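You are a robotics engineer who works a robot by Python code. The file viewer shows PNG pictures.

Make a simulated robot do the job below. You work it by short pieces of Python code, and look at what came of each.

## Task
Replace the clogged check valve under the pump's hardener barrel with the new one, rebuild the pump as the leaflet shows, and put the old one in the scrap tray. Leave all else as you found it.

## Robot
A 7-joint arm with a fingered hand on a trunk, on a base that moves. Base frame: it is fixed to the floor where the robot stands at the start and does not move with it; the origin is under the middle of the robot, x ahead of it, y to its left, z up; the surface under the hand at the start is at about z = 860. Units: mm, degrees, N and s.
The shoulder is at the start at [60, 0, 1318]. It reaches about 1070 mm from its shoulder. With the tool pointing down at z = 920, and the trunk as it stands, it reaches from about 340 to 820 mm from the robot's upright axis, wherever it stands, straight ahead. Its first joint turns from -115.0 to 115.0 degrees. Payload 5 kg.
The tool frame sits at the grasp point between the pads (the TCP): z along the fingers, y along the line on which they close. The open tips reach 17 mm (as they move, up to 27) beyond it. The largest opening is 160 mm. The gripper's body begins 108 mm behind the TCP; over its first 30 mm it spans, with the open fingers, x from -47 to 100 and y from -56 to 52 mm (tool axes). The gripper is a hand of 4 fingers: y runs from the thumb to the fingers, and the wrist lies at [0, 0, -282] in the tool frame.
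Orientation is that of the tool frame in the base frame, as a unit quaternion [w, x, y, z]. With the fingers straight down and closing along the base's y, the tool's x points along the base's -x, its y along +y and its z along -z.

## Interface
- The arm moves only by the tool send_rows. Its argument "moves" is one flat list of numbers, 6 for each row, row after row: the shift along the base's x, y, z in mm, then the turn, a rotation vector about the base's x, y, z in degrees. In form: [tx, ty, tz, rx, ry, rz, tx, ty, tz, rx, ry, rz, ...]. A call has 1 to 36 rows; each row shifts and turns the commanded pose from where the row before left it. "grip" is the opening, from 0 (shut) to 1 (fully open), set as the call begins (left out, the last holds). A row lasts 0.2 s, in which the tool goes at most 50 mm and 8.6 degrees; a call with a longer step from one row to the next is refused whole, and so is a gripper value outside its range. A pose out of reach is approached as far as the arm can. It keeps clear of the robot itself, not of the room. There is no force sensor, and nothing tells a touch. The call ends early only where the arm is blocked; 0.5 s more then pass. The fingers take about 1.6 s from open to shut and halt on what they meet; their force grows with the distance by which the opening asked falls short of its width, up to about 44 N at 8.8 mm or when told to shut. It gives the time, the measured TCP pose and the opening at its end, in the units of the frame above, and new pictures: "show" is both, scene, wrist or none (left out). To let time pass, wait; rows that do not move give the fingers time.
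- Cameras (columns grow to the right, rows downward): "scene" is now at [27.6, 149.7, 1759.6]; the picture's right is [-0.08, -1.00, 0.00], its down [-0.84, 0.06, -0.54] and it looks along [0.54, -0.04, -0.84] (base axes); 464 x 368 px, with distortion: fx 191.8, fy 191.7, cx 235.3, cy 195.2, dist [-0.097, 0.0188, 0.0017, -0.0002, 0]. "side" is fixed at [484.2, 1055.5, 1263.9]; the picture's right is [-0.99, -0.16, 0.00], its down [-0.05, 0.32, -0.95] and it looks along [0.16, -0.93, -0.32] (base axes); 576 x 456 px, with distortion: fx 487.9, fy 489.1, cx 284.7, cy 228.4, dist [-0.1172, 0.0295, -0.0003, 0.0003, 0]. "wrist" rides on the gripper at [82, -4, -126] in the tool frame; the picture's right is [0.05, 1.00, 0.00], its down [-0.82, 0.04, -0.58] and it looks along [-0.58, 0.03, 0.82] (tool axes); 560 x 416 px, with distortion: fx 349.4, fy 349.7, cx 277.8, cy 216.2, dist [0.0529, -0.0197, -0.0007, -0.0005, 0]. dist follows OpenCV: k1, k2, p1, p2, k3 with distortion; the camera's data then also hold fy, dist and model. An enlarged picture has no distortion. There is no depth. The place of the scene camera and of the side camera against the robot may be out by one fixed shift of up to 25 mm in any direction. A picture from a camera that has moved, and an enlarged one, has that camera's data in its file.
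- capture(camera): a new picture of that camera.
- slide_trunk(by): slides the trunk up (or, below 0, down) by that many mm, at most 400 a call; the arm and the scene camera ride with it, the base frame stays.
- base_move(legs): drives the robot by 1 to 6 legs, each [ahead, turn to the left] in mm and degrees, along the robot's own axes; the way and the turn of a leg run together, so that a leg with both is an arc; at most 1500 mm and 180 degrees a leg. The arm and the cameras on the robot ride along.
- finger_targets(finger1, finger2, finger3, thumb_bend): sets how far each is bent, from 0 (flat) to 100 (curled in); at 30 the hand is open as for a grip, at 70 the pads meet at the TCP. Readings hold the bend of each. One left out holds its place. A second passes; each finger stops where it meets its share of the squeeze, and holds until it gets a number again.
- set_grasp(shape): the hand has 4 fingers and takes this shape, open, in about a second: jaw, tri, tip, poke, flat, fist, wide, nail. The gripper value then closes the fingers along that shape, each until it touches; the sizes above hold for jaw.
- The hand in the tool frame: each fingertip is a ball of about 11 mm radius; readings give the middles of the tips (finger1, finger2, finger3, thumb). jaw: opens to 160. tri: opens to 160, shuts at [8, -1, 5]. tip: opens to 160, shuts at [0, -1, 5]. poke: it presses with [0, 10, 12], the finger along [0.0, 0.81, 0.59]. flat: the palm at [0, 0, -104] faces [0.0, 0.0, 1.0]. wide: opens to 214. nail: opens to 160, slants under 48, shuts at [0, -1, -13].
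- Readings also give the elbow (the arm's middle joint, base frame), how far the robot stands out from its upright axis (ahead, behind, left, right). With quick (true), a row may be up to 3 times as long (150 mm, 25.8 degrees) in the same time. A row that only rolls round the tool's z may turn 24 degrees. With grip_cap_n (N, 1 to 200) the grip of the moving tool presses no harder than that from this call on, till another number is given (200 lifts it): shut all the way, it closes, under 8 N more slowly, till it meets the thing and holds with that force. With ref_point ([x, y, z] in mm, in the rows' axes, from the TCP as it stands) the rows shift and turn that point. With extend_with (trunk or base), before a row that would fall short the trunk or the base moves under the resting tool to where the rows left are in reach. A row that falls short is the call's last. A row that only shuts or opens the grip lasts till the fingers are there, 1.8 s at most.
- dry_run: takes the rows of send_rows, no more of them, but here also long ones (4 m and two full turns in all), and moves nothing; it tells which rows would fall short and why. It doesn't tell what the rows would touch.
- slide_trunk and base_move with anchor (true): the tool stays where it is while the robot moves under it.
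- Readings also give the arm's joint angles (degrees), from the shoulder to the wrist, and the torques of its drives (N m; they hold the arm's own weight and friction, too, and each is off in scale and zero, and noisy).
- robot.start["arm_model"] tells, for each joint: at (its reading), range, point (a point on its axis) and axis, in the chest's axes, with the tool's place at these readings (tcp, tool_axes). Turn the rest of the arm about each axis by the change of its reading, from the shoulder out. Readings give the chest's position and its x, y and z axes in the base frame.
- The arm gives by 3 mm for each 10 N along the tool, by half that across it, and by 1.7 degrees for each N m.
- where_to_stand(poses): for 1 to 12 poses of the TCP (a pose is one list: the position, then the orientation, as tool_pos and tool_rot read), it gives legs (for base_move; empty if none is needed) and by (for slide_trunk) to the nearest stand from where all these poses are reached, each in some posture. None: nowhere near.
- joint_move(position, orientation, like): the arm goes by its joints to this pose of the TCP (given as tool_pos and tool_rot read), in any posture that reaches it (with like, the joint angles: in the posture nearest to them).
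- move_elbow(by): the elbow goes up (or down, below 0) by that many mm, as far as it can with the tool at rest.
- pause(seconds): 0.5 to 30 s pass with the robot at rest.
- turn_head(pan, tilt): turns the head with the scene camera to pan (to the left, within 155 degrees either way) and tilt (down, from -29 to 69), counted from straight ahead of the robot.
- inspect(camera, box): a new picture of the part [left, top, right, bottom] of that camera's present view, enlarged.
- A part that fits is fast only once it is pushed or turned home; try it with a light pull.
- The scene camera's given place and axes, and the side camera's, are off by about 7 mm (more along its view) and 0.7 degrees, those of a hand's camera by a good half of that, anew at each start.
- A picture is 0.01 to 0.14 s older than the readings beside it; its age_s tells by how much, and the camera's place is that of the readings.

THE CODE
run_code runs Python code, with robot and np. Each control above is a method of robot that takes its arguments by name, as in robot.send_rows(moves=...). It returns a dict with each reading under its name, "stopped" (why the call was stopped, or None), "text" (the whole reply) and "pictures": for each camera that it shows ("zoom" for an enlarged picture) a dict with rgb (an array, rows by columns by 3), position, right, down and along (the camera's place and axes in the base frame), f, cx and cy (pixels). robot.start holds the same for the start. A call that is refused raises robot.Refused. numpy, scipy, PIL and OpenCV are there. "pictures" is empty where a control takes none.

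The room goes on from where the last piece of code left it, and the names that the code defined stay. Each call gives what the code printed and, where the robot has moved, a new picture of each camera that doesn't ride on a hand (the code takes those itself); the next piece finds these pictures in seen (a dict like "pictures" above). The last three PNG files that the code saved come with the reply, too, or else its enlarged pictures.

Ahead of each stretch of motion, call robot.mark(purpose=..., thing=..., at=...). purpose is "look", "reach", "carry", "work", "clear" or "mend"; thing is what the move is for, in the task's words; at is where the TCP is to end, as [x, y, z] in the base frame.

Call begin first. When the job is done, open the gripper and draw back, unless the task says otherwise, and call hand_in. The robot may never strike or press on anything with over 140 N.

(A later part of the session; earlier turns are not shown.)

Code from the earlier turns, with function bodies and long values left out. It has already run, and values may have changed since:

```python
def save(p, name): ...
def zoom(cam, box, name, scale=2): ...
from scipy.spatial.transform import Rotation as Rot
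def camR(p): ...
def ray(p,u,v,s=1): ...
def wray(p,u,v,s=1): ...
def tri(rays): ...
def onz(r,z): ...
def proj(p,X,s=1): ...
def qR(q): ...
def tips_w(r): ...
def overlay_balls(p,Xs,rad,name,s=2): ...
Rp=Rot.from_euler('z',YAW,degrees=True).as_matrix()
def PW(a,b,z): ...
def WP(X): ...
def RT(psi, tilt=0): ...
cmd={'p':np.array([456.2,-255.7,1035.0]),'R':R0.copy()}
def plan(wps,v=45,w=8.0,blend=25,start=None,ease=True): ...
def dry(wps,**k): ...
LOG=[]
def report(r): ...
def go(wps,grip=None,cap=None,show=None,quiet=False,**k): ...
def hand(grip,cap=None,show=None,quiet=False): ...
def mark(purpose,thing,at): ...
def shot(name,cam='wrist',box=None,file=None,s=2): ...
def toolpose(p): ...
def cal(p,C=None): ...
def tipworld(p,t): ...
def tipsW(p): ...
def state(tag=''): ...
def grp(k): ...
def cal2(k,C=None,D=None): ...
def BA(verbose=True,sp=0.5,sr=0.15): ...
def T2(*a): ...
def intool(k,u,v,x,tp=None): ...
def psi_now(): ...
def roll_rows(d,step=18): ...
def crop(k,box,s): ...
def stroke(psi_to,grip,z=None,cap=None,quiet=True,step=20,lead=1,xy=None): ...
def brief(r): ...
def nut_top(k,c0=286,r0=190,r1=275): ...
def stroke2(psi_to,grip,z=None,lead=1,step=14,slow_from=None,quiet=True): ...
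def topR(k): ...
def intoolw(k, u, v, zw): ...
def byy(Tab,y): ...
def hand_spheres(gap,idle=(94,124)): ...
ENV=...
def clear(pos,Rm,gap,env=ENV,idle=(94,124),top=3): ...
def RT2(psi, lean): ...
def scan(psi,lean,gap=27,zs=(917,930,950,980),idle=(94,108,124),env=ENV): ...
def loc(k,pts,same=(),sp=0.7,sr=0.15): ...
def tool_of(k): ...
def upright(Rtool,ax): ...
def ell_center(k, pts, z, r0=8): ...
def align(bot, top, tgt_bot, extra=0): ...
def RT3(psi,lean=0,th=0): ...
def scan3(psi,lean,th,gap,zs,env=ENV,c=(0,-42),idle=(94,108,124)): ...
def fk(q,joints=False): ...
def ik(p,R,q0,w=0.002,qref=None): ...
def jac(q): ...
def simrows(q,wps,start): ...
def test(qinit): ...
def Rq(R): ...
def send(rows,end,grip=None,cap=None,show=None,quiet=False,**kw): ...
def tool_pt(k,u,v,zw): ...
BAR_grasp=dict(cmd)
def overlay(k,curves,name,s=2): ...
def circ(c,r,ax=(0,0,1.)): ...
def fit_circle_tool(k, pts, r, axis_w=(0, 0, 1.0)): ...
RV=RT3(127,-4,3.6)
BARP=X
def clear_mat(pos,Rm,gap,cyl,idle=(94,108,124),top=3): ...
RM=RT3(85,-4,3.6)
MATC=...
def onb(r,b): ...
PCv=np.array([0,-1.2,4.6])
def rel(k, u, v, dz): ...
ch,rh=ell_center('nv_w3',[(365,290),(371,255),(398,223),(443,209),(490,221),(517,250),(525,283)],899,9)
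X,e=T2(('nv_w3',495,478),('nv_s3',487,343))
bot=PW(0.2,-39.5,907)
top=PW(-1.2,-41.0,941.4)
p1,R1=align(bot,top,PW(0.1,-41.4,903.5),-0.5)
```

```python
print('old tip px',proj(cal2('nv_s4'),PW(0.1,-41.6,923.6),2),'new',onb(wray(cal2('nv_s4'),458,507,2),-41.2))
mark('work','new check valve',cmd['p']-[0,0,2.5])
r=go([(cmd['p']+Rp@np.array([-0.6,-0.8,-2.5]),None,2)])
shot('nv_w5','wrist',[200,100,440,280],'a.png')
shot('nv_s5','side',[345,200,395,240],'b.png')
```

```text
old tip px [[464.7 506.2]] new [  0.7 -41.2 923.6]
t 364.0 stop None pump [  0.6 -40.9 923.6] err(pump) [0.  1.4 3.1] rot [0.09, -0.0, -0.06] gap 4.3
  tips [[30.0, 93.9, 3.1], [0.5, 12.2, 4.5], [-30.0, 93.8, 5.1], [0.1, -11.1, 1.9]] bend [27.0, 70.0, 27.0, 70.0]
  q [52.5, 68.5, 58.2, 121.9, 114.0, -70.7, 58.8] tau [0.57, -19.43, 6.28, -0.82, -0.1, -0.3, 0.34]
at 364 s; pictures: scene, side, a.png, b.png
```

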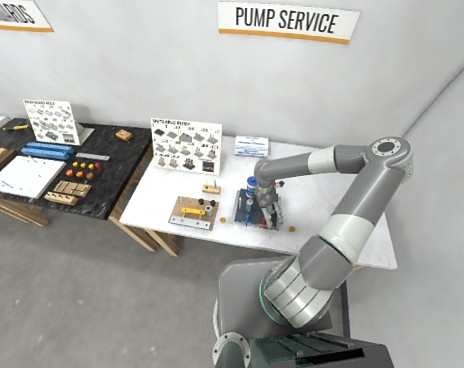

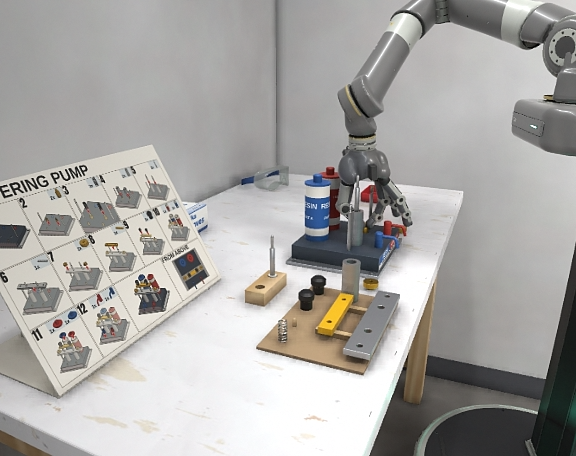

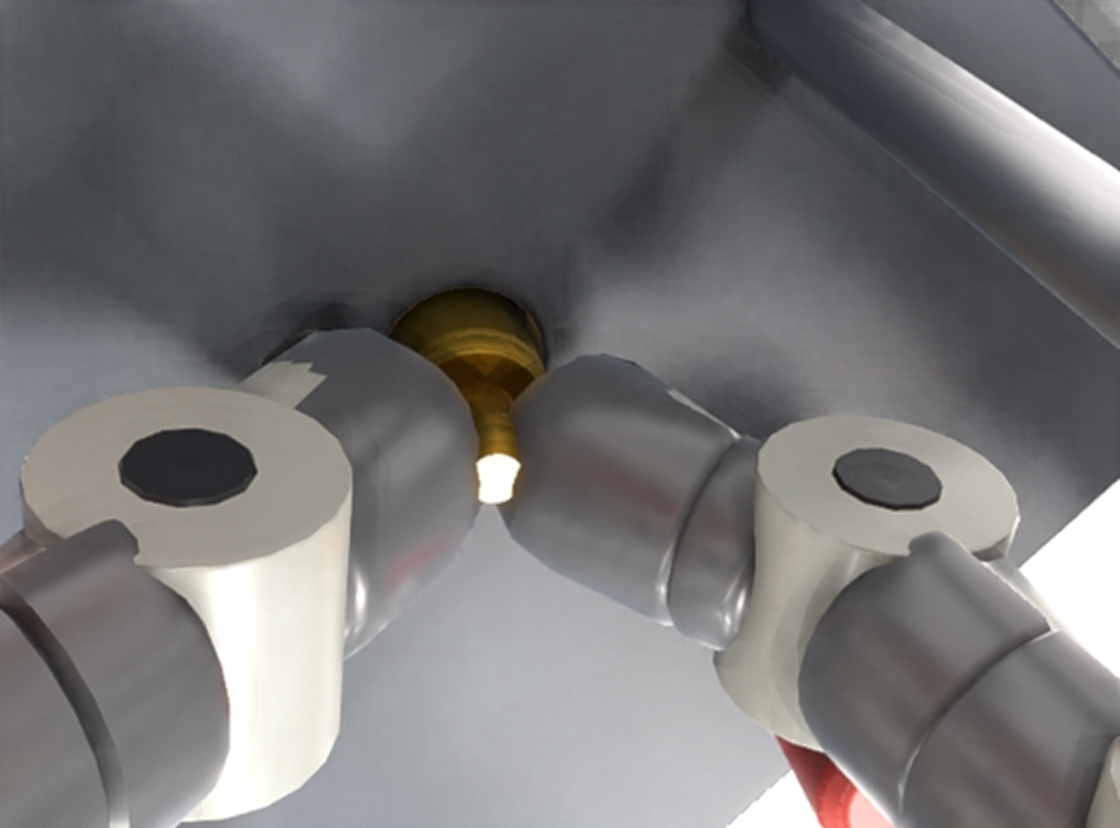

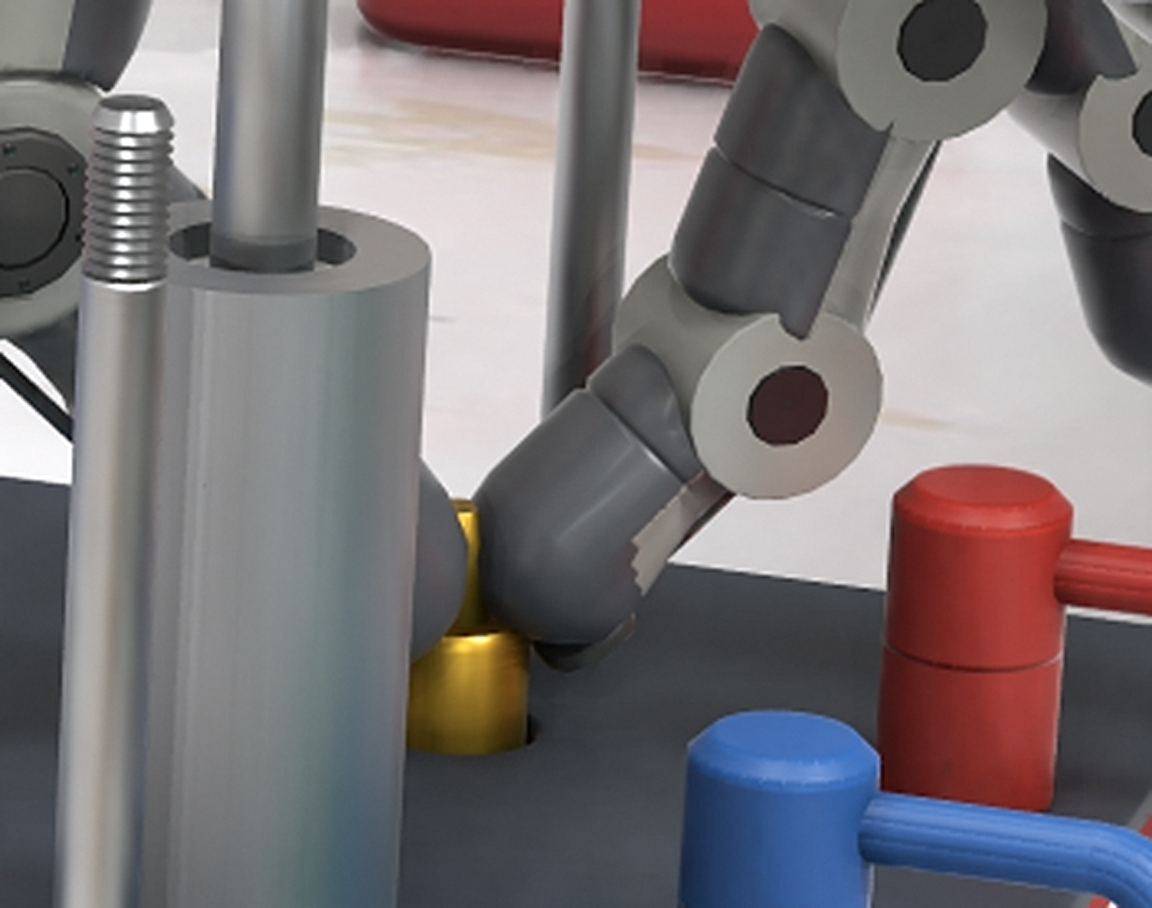

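```python
mark('clear','new check valve',cmd['p']+[0,0,70])
r=go([(cmd['p']+[0,0,2.5],None,3)],grip=0.15,quiet=True)
r=hand(0.15,quiet=True); brief(r)
X,e=T2(('nv_w',489,620),('nv_s',536,514)); print('spring top',WP(X),e)
ts=np.array([WP(X)[0],WP(X)[1],0])-Rp.T@RM@PCv; ts[2]=896; print(ts)
MATC.pop('spring',None)
p0=WP(cmd['p'])
wps=[(PW(p0[0],p0[1],950),None,16),(PW(-1,-42,1000),RV,34),(PW(-8,-42,1072),RV,40),(PW(-50,10,1085),RT3(112,-4,3.6),46),(PW(-50,150,1075),RT3(95,-4,3.6),48),(PW(ts[0],ts[1]-2,1000),RM,48),(PW(ts[0],ts[1]-1,921),RM,26)]
rows,_=plan(wps); p,R=cmd['p'].copy(),cmd['R'].copy(); worst=[]
for r_ in rows:
    p=p+r_[:3]; R=Rot.from_rotvec(np.radians(r_[3:])).as_matrix()@R
    worst.append(clear(WP(p),R,24,{**ENV,**MATC},idle=(124,),top=1)[0])
print(sorted(worst)[:4]); assert sorted(worst)[0][0]>7 and r['finger_gap']>20
mark('reach','spring',PW(*ts))
r=go(wps)
shot('s2_w','wrist',[200,100,440,280],'a.png')
shot('s2_s','side',[250,290,320,346],'b.png')
shot('nv_s6','side',[345,200,395,240],'c.png')
```

```text
t 365.7 pump [  1.1 -40.1 921.2] dz -1.8 gap 24.7 f2 [0.0, 22.4, 5.6] th [-0.1, -25.7, 4.0] tau7 0.4 q7 58.9
spring top [  4.9 418.  899.7] [0.1, 0.1]
[  4.  418.4 896. ]
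[(11.6, 'spR', 'f2'), (14.0, 'lidR', 'th'), (15.7, 'resR', 'th'), (20.5, 'lidR', 'th')]
t 370.3 stop None pump [  3.8 420.3 921.7] err(pump) [-0.3  2.9  0.7] rot [0.0, 0.07, 0.16] gap 24.7
  tips [[29.8, 124.1, -15.2], [0.0, 22.4, 5.6], [-30.1, 122.7, -13.0], [-0.1, -25.7, 4.0]] bend [2.0, 64.0, 2.0, 64.0]
  q [-11.4, 77.6, 50.2, 65.7, 146.5, -77.5, 104.3] tau [0.31, -34.19, 8.36, -4.39, 0.21, -0.11, 0.4]
at 370 s; pictures: scene, side, a.png, b.png, c.png
```

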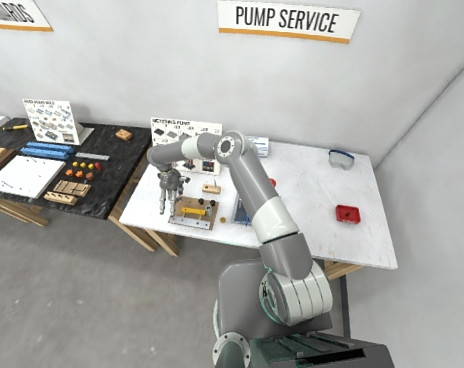

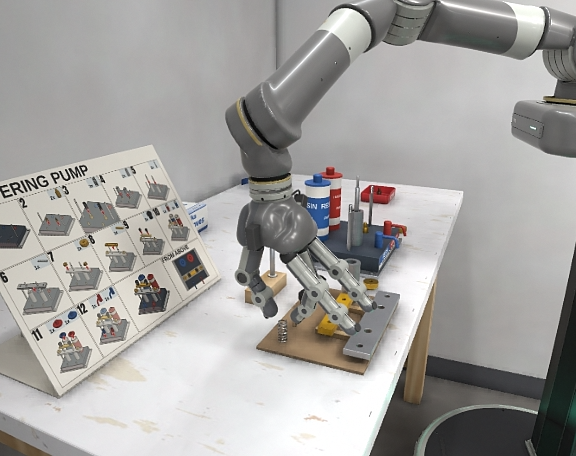

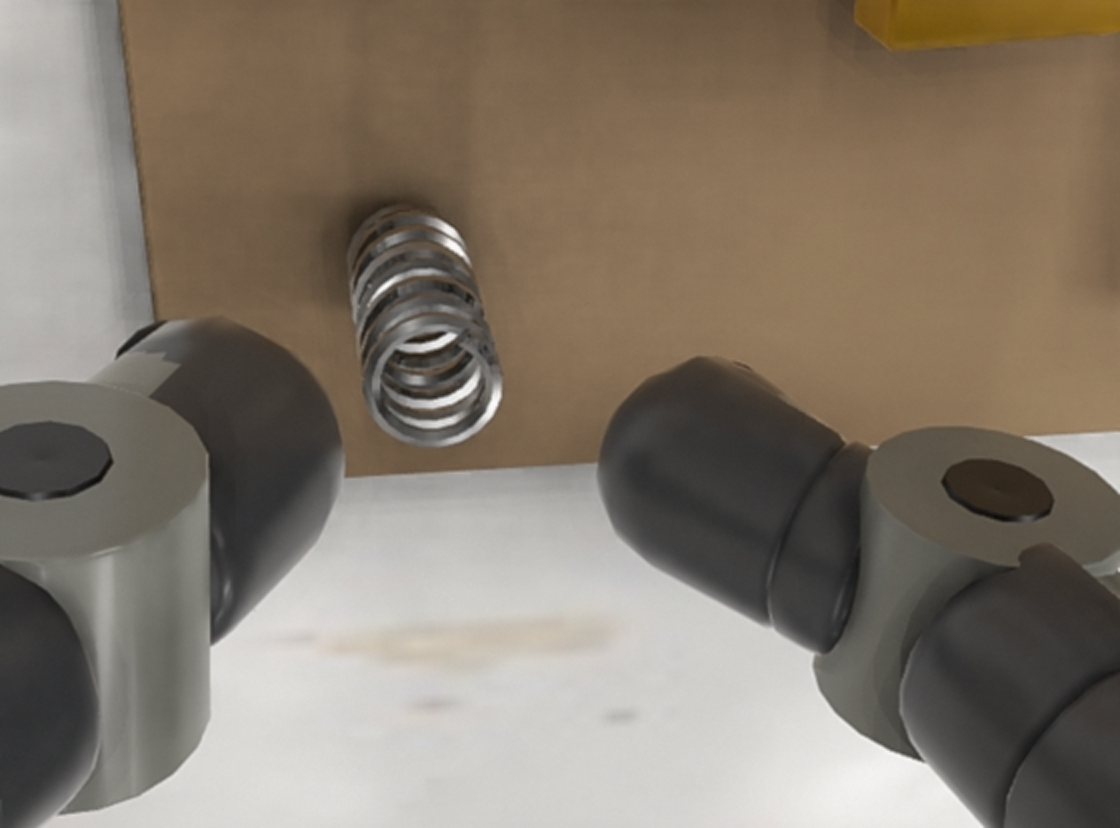

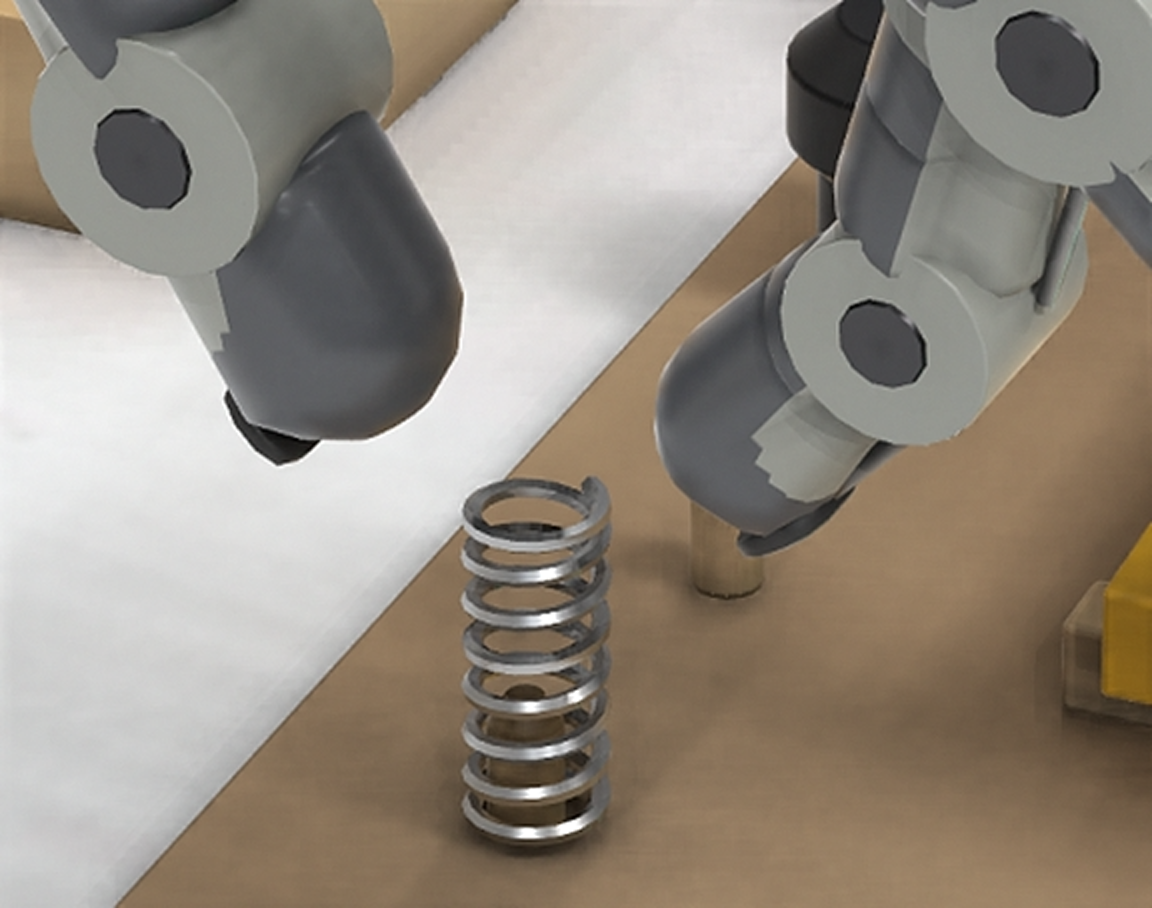

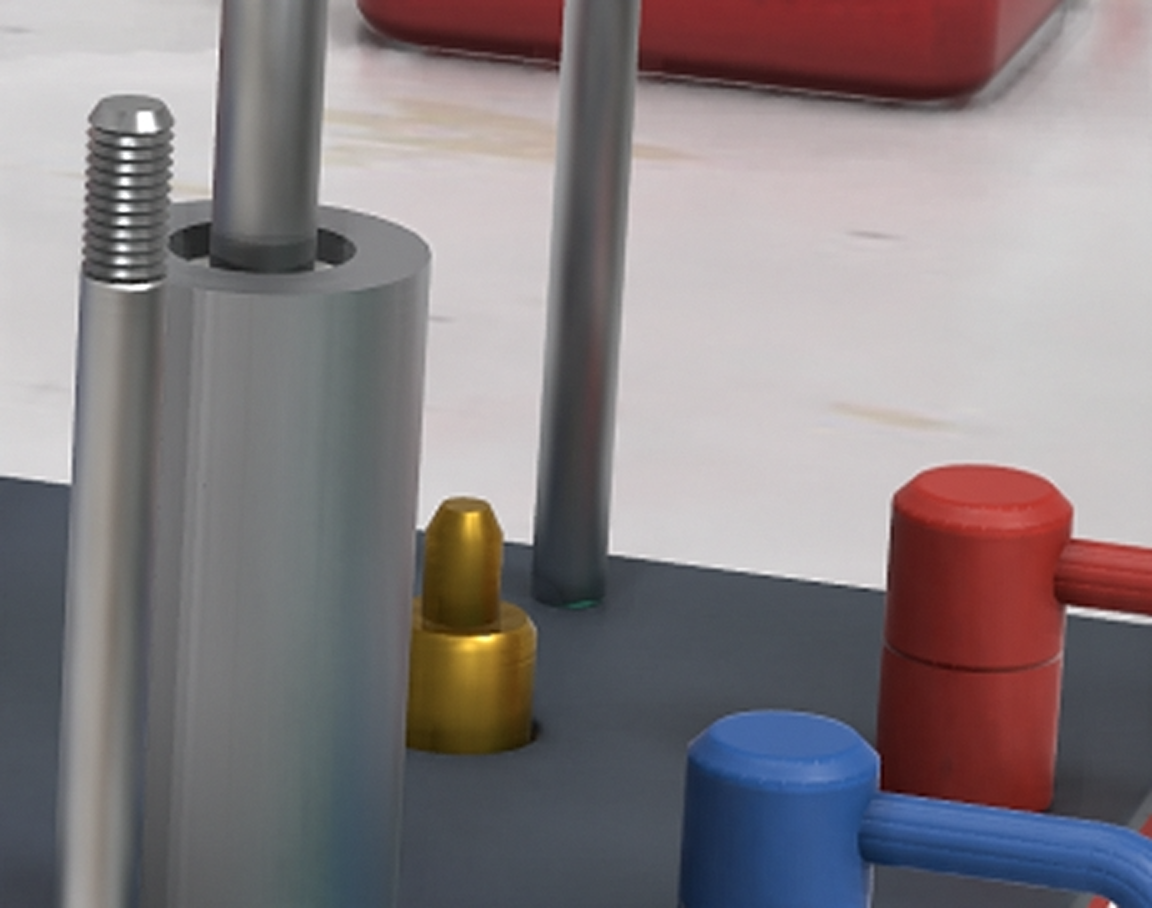

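```python
print(rel('s2_w',433,387,899.7-921.5)[1])
r=go([(PW(5.2,418.3,910),None,12),(PW(5.4,418.4,895.5),None,10)],blend=3,quiet=True)
r=hand(0,12)
SP_g2=dict(cmd)
shot('s2_w2','wrist',[200,100,440,280],'a.png')
shot('s2_s2','side',[250,290,320,346],'b.png')
```

```text
[  1.   -0.2 -21.8]
t 372.6 stop None pump [  4.9 419.2 893.8] err(pump) [-0.5  0.8 -1.7] rot [0.0, 0.07, 0.16] gap 10.1
  tips [[30.6, 119.4, -11.3], [0.4, 14.9, 6.0], [-30.3, 117.4, -8.5], [-0.4, -17.0, 3.6]] bend [6.0, 68.0, 7.0, 67.0]
  q [-12.1, 80.1, 49.2, 63.9, 145.1, -75.7, 103.3] tau [-0.43, -32.96, 8.61, -4.42, 0.22, -0.17, 0.47]
at 373 s; pictures: scene, side, a.png, b.png
```

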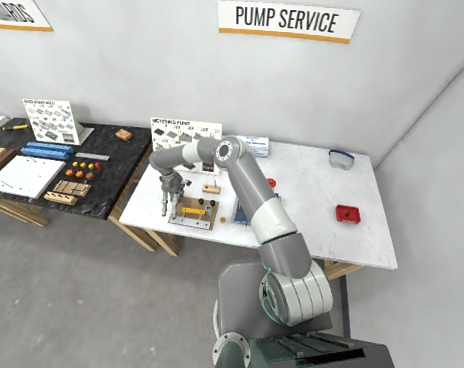

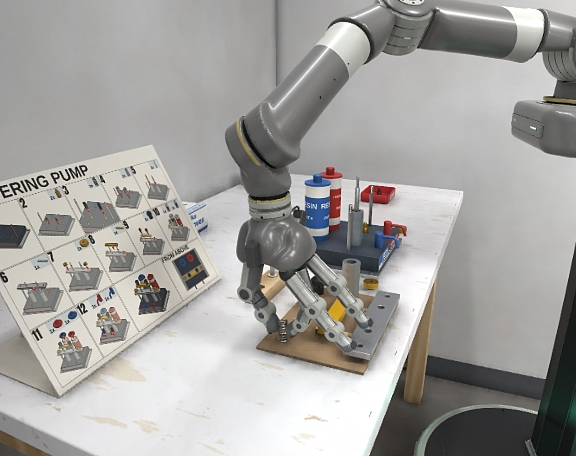

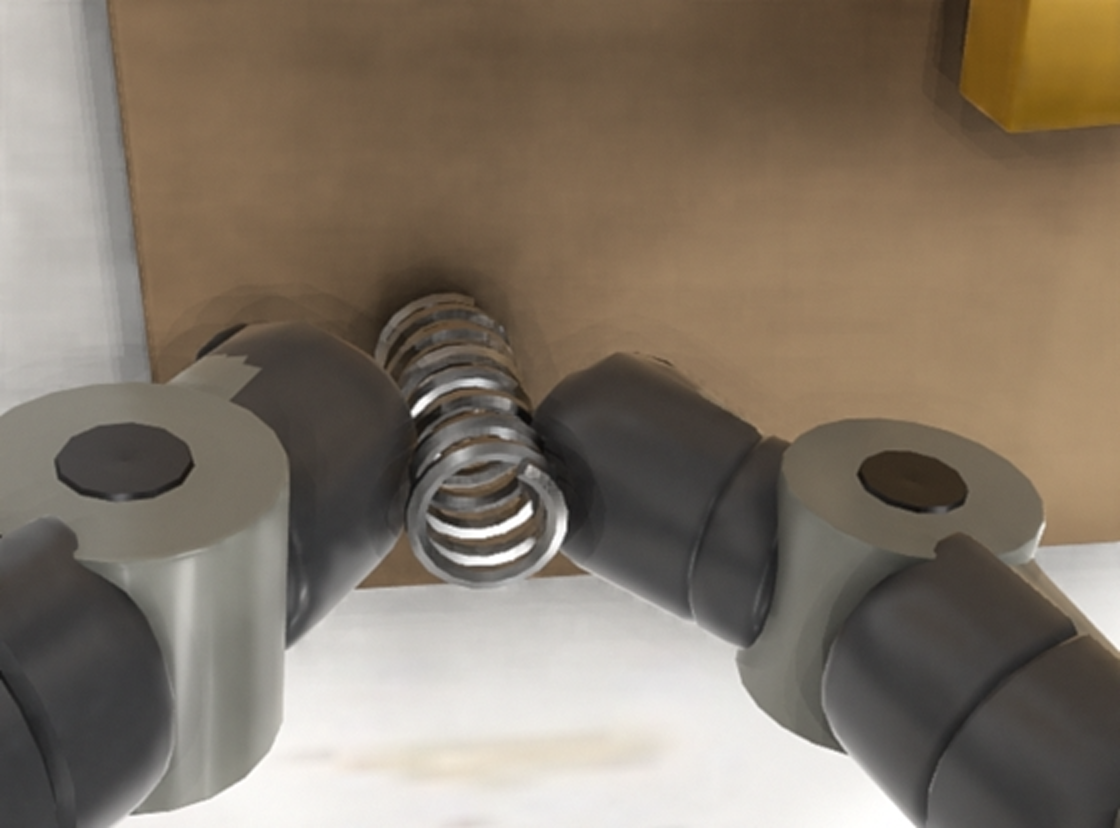

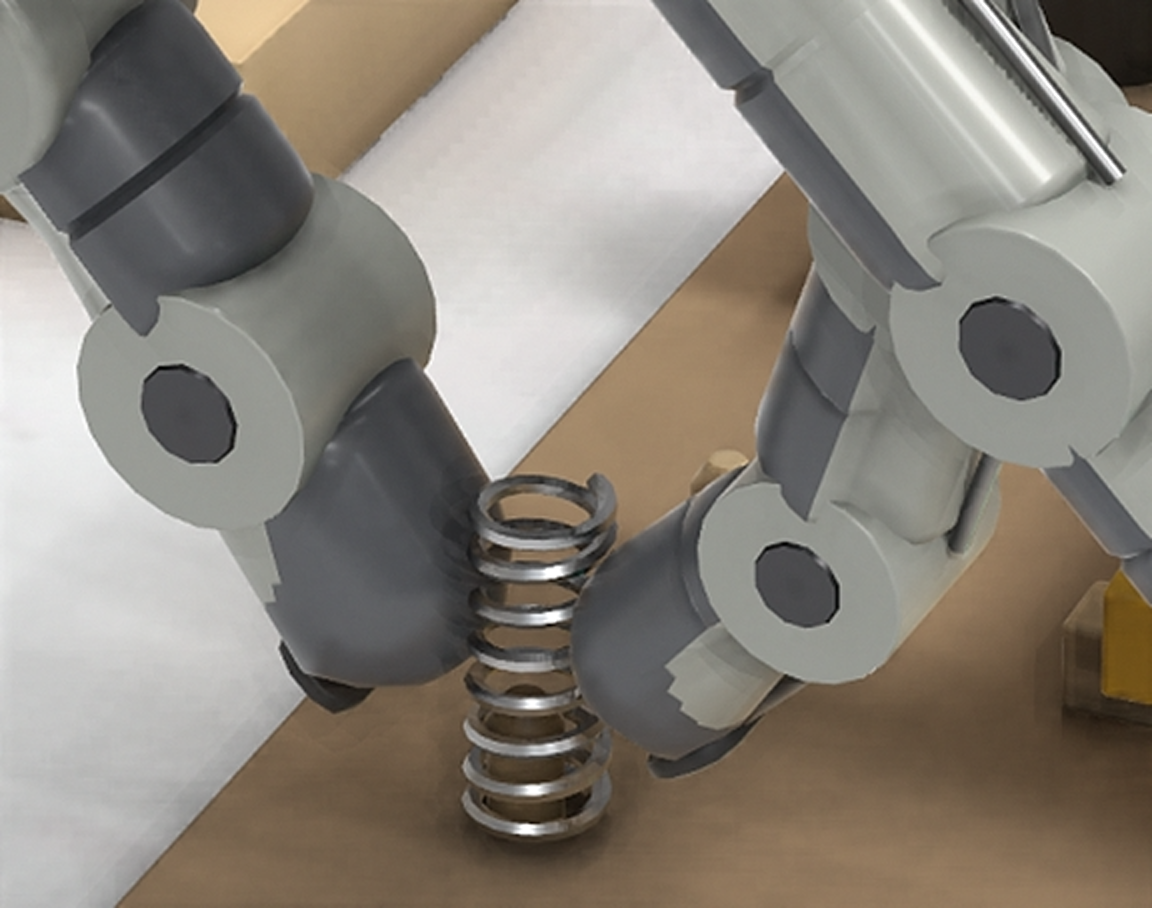

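```python
tp,Rm=tool_of('sp_w'); sb_t=Rm.T@(PW(5.45,415.8,889.6)-tp)+[0,0.4,0]; print(sb_t)
RS=RT3(127,-4,5.2)
tg=WP(PW(0.0,-41.5,911.5)-RS@sb_t); print(tg)
p0=WP(cmd['p'])
wps=[(PW(p0[0]-0.3,p0[1],925),None,12),(PW(p0[0],p0[1]-4,1005),None,36),(PW(-50,150,1080),RT3(95,-4,3.6),44),(PW(-50,10,1088),RT3(112,-4,4),44),(PW(-6,tg[1]-1,1076),RS,40),(PW(tg[0],tg[1]-0.7,1005),RS,36),(PW(tg[0],tg[1]-0.7,958),RS,22)]
rows,_=plan(wps); p,R=cmd['p'].copy(),cmd['R'].copy(); worst=[]
for r_ in rows:
    p=p+r_[:3]; R=Rot.from_rotvec(np.radians(r_[3:])).as_matrix()@R
    worst.append(clear(WP(p),R,12,{**ENV,**MATC},idle=(94,),top=1)[0])
print(sorted(worst)[:4]); assert sorted(worst)[0][0]>7
mark('carry','spring',PW(*tg))
r=go(wps)
shot('s3_w','wrist',[200,100,440,280],'a.png')
shot('s3_s','side',[345,195,395,235],'b.png')
shot('s3_wf','wrist',None,'c.png')
```

```text
[-0.4 -1.8 27.6]
[ -0.4 -39.9 939.1]
[(14.3, 'lidR', 'th'), (16.2, 'lidR', 'th'), (17.3, 'resR', 'th'), (24.2, 'lidR', 'th')]
t 377.2 stop None pump [ -0.5 -40.2 959.1] err(pump) [-0.1  0.4  1.1] rot [-0.11, 0.01, -0.01] gap 10.3
  tips [[30.3, 95.3, 3.9], [-0.3, 13.6, 5.8], [-30.2, 102.3, 2.4], [-0.4, -17.0, 3.6]] bend [27.0, 68.0, 19.0, 67.0]
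  q [55.4, 64.3, 61.8, 124.5, 117.7, -70.4, 57.1] tau [0.23, -21.31, 9.01, -1.35, 0.16, -0.25, 0.44]
at 377 s; pictures: scene, side, a.png, b.png, c.png
```

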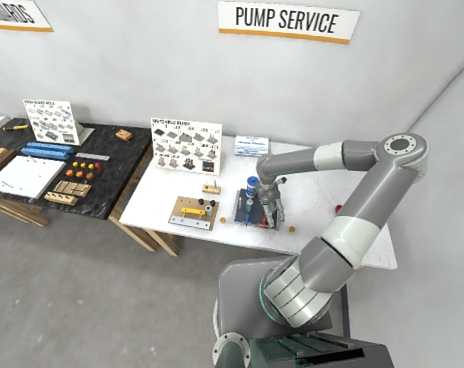

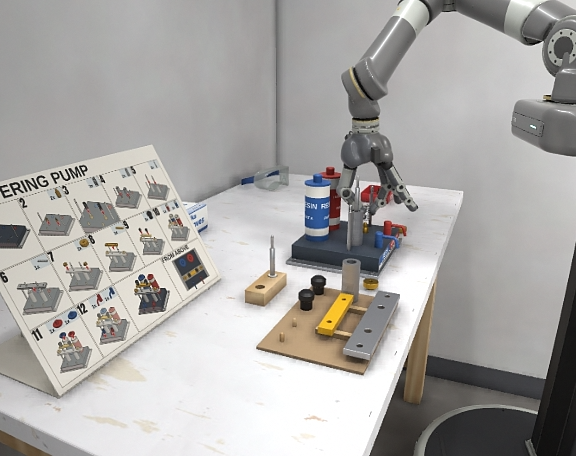

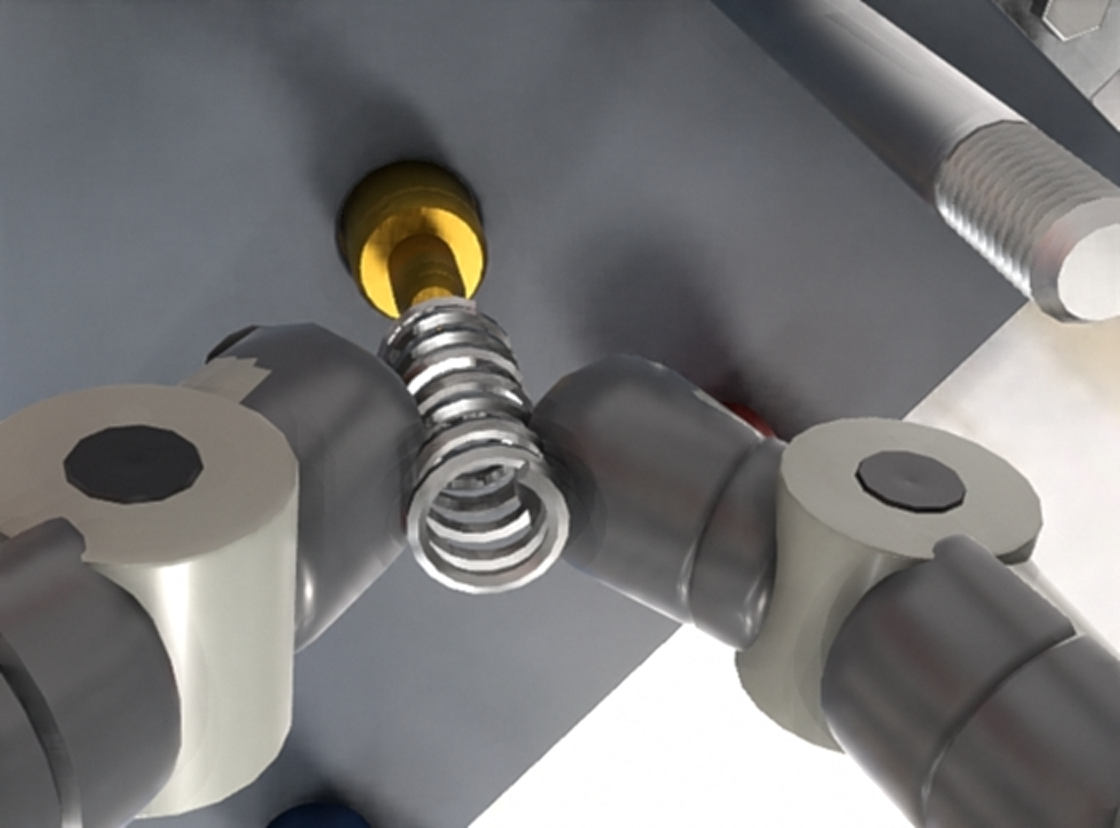

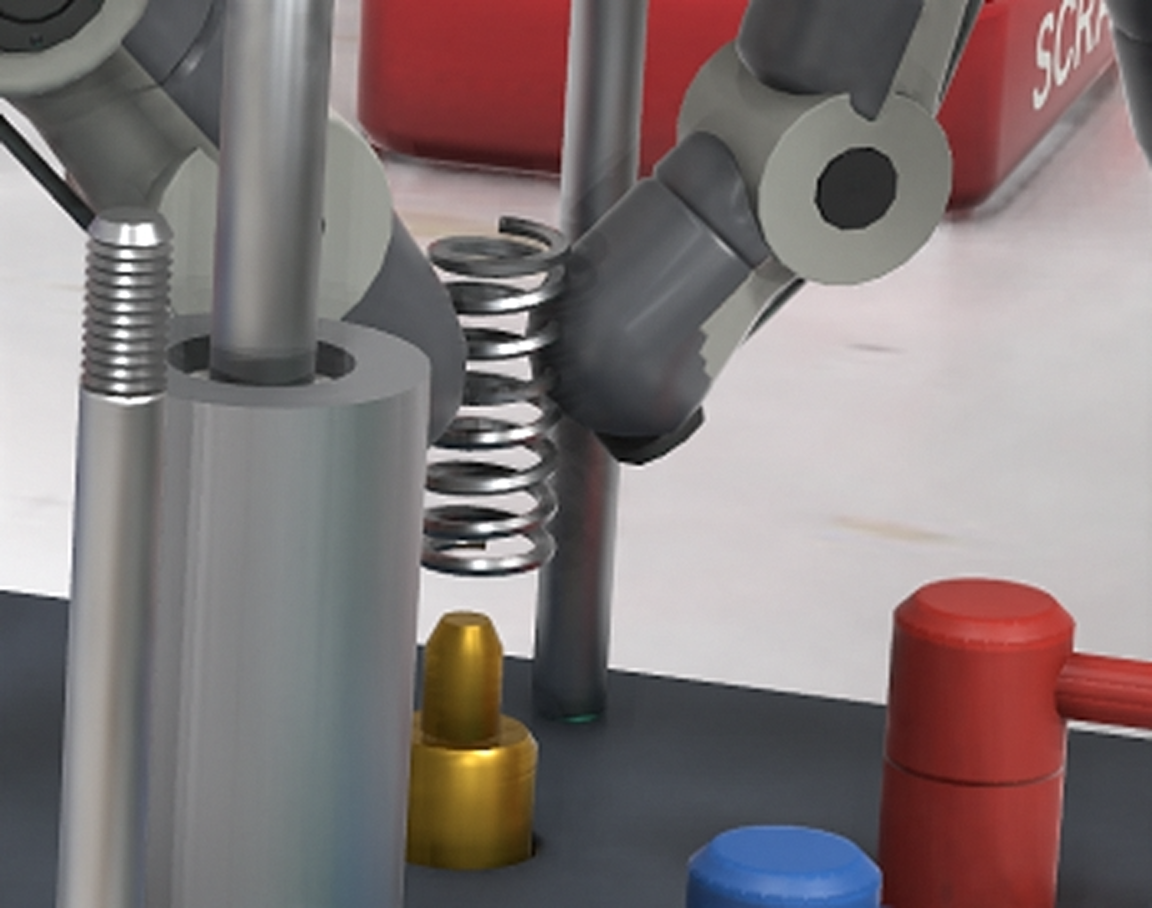

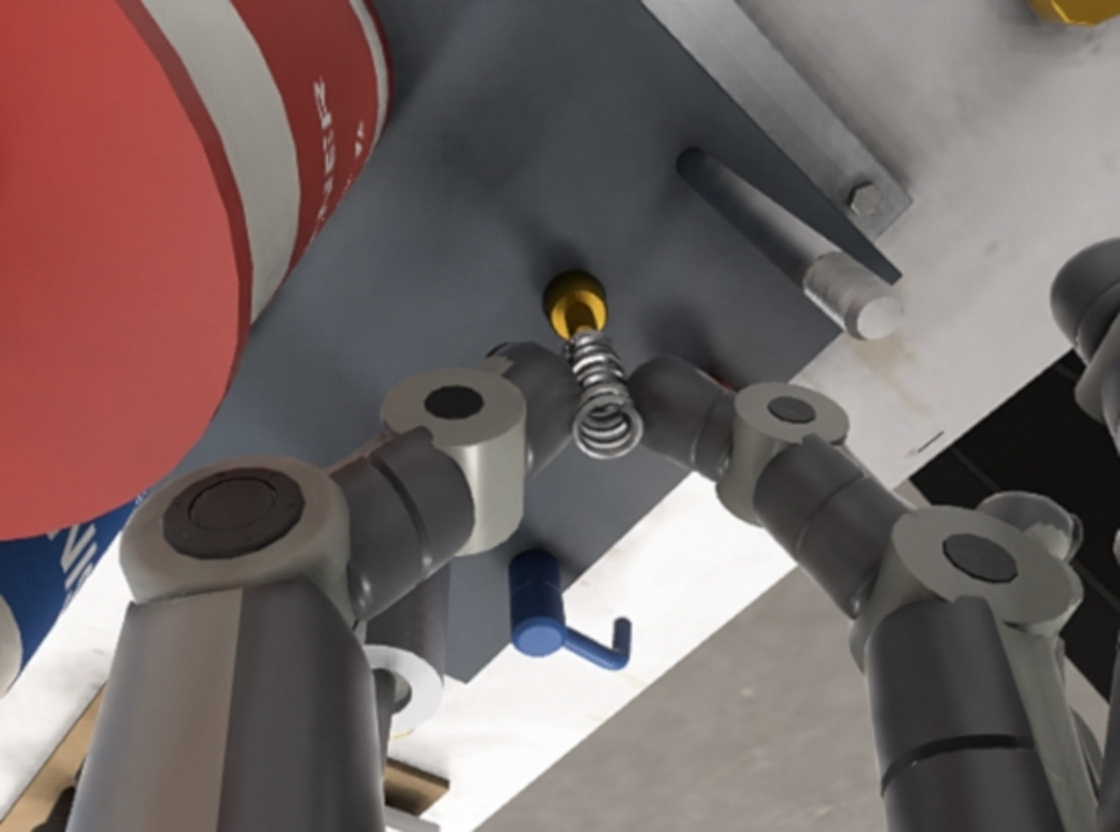

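```python
loc('s3_wf',[('nutR',879,317),('spB',539,636)],same=['s3_w'])
Xt,e=T2(('s3_w',434,306),('s3_s',467,620)); print('stem tip',WP(Xt),e)
Xb,e=T2(('s3_w',423,263),('s3_s',466,733)); print('body top',WP(Xb),e)
top,e=T2(('s3_w',488,524),('s3_s',499,250)); print('top',WP(top),e)
for zb in (929,930,931,932):
    c,rr=ell_center('s3_w',[(381,355),(389,330),(411,307),(445,297),(478,305),(501,323)],zb,7); print(zb,WP(c),round(rr,2),'side px',proj(cal2('s3_s'),c,2))
print('side',onb(wray(cal2('s3_s'),487,553,2),-41.5))
```

```text
loc s3_wf [0.59, 0.63, 0.09] [0.17, 0.15, 0.13] res [-0.2, -0.22, 0.09, 0.24]
stem tip [ -0.  -41.9 923.5] [0.1, 0.1]
body top [ -0.4 -42.  911.2] [0.3, 0.3]
top [ -1.9 -39.5 963.7] [0.0, 0.0]
929 [ -2.6 -39.6 929. ] 6.9 side px [[487.5 578. ]]
930 [ -2.1 -39.9 930. ] 6.85 side px [[484.7 567.3]]
931 [ -1.7 -40.2 931. ] 6.81 side px [[482.  556.7]]
932 [ -1.3 -40.5 932. ] 6.76 side px [[479.2 546. ]]
side [ -1.9 -41.5 931. ]
at 377 s; pictures: none, as the robot has not moved
```

```python
p0=WP(cmd['p'])
r=go([(PW(p0[0]+1.9,p0[1]-1.9,955),None,3),(PW(p0[0]+1.9,p0[1]-1.9,940),None,5)],blend=1.5)
shot('s3_w2','wrist',[200,100,440,280],'a.png')
shot('s3_s2','side',[345,195,395,235],'b.png')
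```

```text
t 378.6 stop None pump [  1.8 -41.8 940. ] err(pump) [0.3 0.7 0. ] rot [0.1, -0.07, -0.07] gap 10.3
  tips [[30.3, 95.3, 3.9], [-0.3, 13.6, 5.8], [-30.2, 102.3, 2.4], [0.4, -15.6, 3.9]] bend [27.0, 68.0, 19.0, 67.0]
  q [54.6, 66.8, 60.0, 123.5, 114.8, -70.0, 57.9] tau [0.01, -21.64, 9.53, -0.99, 0.08, -0.24, 0.32]
at 379 s; pictures: scene, side, a.png, b.png
```

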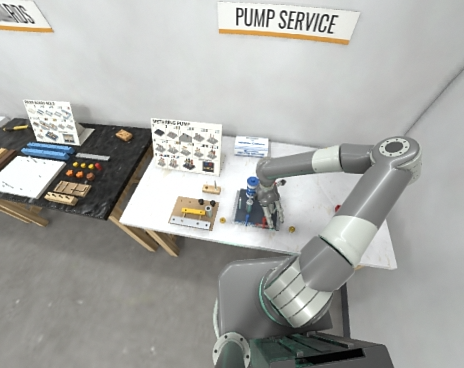

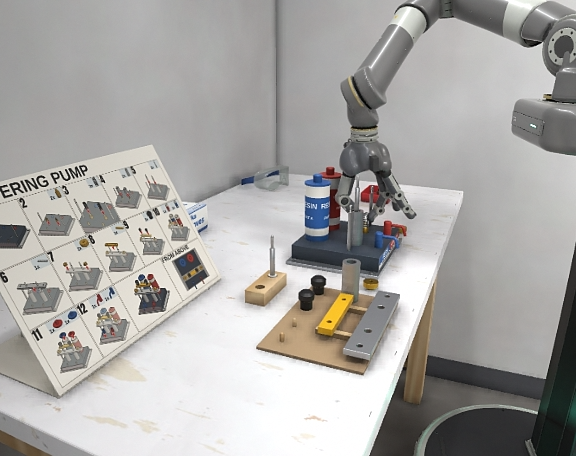

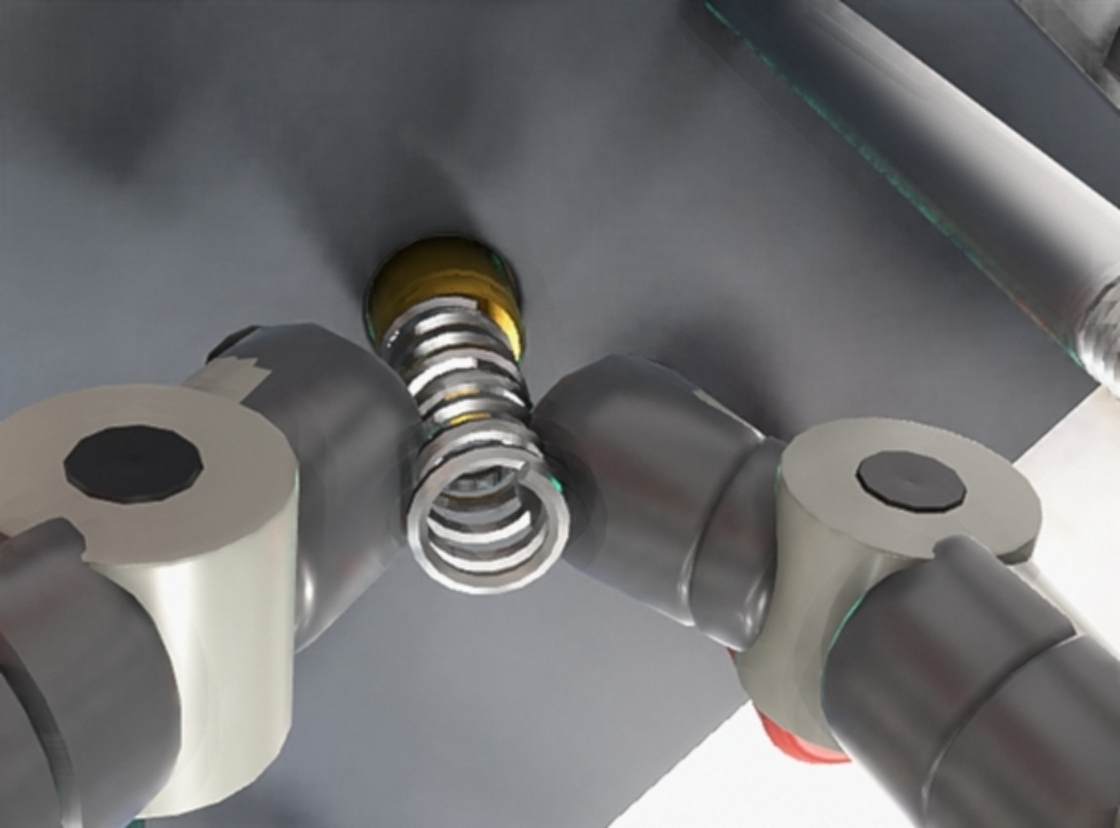

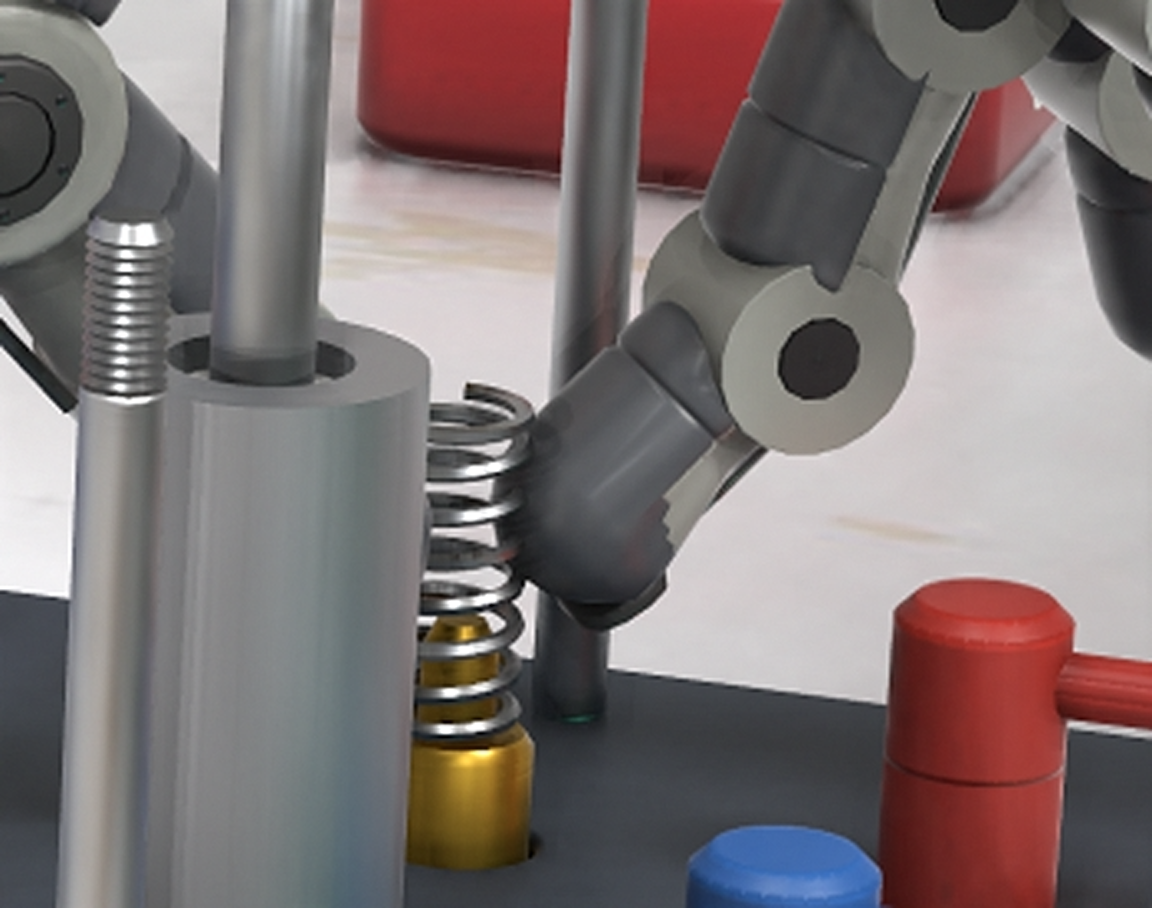

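```python
p0=WP(cmd['p'])
for g in (24,36,43):
    print(g,[min(clear((p0[0],p0[1],z),RS,g,idle=(124,),top=1)) for z in (940,960,975,990,1010)])
print('BAR_grasp',WP(BAR_grasp['p']),'BARP',BARP)
for lean in (0,-2,-4):
  Rb=RT3(127,lean,2.7)
  for z in (957,961,965,970):
    print(lean,z,clear((-1.0,-42.6,z),Rb,30,top=3),clear((-1.0,-42.6,z),Rb,41,top=2))
for l in LOG:
    c,r_=l
    if 25<r_['finger_gap']<31 and abs(WP(c['p'])[2]-1000)<120 and r_['fingertips'][0][1]>80: print(r_['time'],np.round(WP(c['p']),1),r_['finger_gap'],r_['fingertips'][1],r_['fingertips'][3]) if r_['time']>280 else None
```

```text
24 [(14.4, 'resR', 'th'), (14.4, 'resR', 'th'), (12.4, 'lidR', 'th'), (11.4, 'lidR', 'th'), (16.4, 'lidR', 'th')]
36 [(14.2, 'resR', 'th'), (14.2, 'resR', 'th'), (12.7, 'lidR', 'th'), (11.3, 'lidR', 'th'), (16.5, 'lidR', 'th')]
43 [(13.8, 'resB', 'th'), (13.8, 'resB', 'th'), (12.3, 'lidB', 'th'), (11.2, 'lidB', 'th'), (15.4, 'lidR', 'th')]
BAR_grasp [ -1.9 -43.7 970.1] BARP [493.3 238.5 940.7]
0 957 [(13.2, 'resR', 'th'), (14.1, 'lidR', 'th'), (21.1, 'resB', 'th')] [(13.1, 'lidR', 'th'), (13.2, 'resR', 'th')]
0 961 [(12.0, 'lidR', 'th'), (13.2, 'resR', 'th'), (21.1, 'resB', 'th')] [(11.2, 'lidR', 'th'), (13.2, 'resR', 'th')]
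0 965 [(10.8, 'lidR', 'th'), (13.2, 'resR', 'th'), (21.0, 'lidB', 'th')] [(10.3, 'lidR', 'th'), (13.2, 'resR', 'th')]
0 970 [(10.3, 'lidR', 'th'), (13.2, 'resR', 'th'), (19.8, 'lidB', 'th')] [(10.2, 'lidR', 'th'), (13.2, 'resR', 'th')]
-2 957 [(14.6, 'resR', 'th'), (15.5, 'lidR', 'th'), (21.1, 'resB', 'th')] [(14.6, 'lidR', 'th'), (14.7, 'resR', 'th')]
-2 961 [(13.8, 'lidR', 'th'), (14.6, 'resR', 'th'), (21.1, 'resB', 'th')] [(13.1, 'lidR', 'th'), (14.7, 'resR', 'th')]
-2 965 [(12.8, 'lidR', 'th'), (14.6, 'resR', 'th'), (21.1, 'resB', 'th')] [(12.4, 'lidR', 'th'), (14.7, 'resR', 'th')]
-2 970 [(12.1, 'lidR', 'th'), (14.6, 'resR', 'th'), (20.0, 'lidB', 'th')] [(12.2, 'lidR', 'th'), (14.7, 'resR', 'th')]
-4 957 [(16.0, 'resR', 'th'), (17.1, 'lidR', 'th'), (21.2, 'resB', 'th')] [(16.1, 'resR', 'th'), (16.4, 'lidR', 'th')]
-4 961 [(15.6, 'lidR', 'th'), (16.0, 'resR', 'th'), (21.2, 'resB', 'th')] [(15.0, 'lidR', 'th'), (16.1, 'resR', 'th')]
-4 965 [(14.8, 'lidR', 'th'), (16.0, 'resR', 'th'), (21.2, 'resB', 'th')] [(14.5, 'lidR', 'th'), (16.1, 'resR', 'th')]
-4 970 [(14.0, 'lidR', 'th'), (16.0, 'resR', 'th'), (20.3, 'lidB', 'th')] [(14.1, 'lidR', 'th'), (16.1, 'resR', 'th')]
281.2 [  -0.  -42. 1075.] 30.8 [0.2, 20.9, 6.2] [0.3, -30.5, 4.3]
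282.4 [  -1.3  -42.6 1021. ] 26.2 [-0.2, 22.9, 5.9] [-0.3, -25.7, 3.5]
311.4 [ -1.9 -43.7 970.1] 28.1 [-0.3, 22.2, 4.8] [-0.3, -26.2, 2.7]
312.1 [ -1.9 -43.7 970.1] 27.8 [-0.6, 21.9, 6.1] [0.5, -26.4, 3.9]
314.0 [ -1.9 -43.7 998.1] 26.9 [-0.6, 22.7, 6.1] [0.0, -26.5, 3.1]
317.8 [-45. 231. 943.] 26.0 [-0.7, 24.2, 7.1] [-0.1, -25.8, 3.8]
323.7 [ -2.5 -43.1 942.1] 25.6 [-0.4, 22.5, 6.2] [-0.2, -25.1, 4.0]
324.1 [ -1.3 -44.3 942.1] 25.7 [-0.4, 22.5, 6.2] [-0.2, -25.1, 4.0]
at 379 s; pictures: none, as the robot has not moved
```

```python
mark('clear','spring',cmd['p']+[0,0,70])
r=hand(0.27,quiet=True); brief(r)
shot('s3_s3','side',[345,195,395,235],'c.png')
RBm=RT3(105,-2,3.2); RB2=RT3(127,-2,3.2)
PCb=np.array([0,-1.8,4.7])
tb=WP(PW(-49.4,240.3,940.7-18)-RBm@PCb); print(tb)
p0=WP(cmd['p'])
M2={k:v for k,v in MATC.items()}
wps=[(PW(p0[0]-0.5,p0[1],970),None,18),(PW(0,-42,1005),None,36),(PW(-8,-42,1074),None,42),(PW(-52,10,1086),RT3(118,-3,4),46),(PW(-52,150,1080),RT3(108,-2,3.2),46),(PW(tb[0],tb[1]-2,1030),RBm,44),(PW(tb[0],tb[1]-1,963),RBm,26)]
Q=simrows(r['joint angles'],wps,dict(cmd)); print(len(Q),Q.min(0).round(),Q.max(0).round())
rows,_=plan(wps); p,R=cmd['p'].copy(),cmd['R'].copy(); worst=[]
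for r_ in rows:
    p=p+r_[:3]; R=Rot.from_rotvec(np.radians(r_[3:])).as_matrix()@R
    worst.append(clear(WP(p),R,43,{**ENV,**M2},idle=(124,),top=1)[0])
print(sorted(worst)[:4]); assert sorted(worst)[0][0]>7 and r['finger_gap']>38
mark('reach','hardener barrel',PW(*tb))
r=go(wps)
shot('b_w','wrist',[160,80,480,320],'a.png')
shot('b_s','side',[305,225,405,305],'b.png')
```

```text
t 380.1 pump [  1.9 -41.9 940. ] dz 0.0 gap 43.7 f2 [0.3, 31.7, 5.9] th [0.1, -34.2, 4.3] tau7 0.41 q7 57.9
[-50.9 240.1 927.5]
15 [ 14.  47.  56. 109. 116. -76.  53.] [ 63.  66.  77. 130. 143. -63.  93.]
[(10.4, 'bar', 'th'), (13.1, 'lidR', 'th'), (13.4, 'lidR', 'th'), (13.9, 'resB', 'th')]
t 383.5 stop None pump [-49.5 240.  963.8] err(pump) [1.4 0.9 0.8] rot [-0.36, 0.04, 0.07] gap 43.7
  tips [[30.0, 124.7, -14.7], [0.3, 31.7, 5.9], [-30.3, 125.1, -15.1], [0.1, -34.2, 4.3]] bend [2.0, 59.0, 1.0, 59.0]
  q [14.1, 62.3, 55.8, 108.7, 131.8, -64.0, 93.5] tau [0.09, -24.97, 9.79, -2.75, 0.23, -0.05, 0.4]
at 384 s; pictures: scene, side, c.png, a.png, b.png
```

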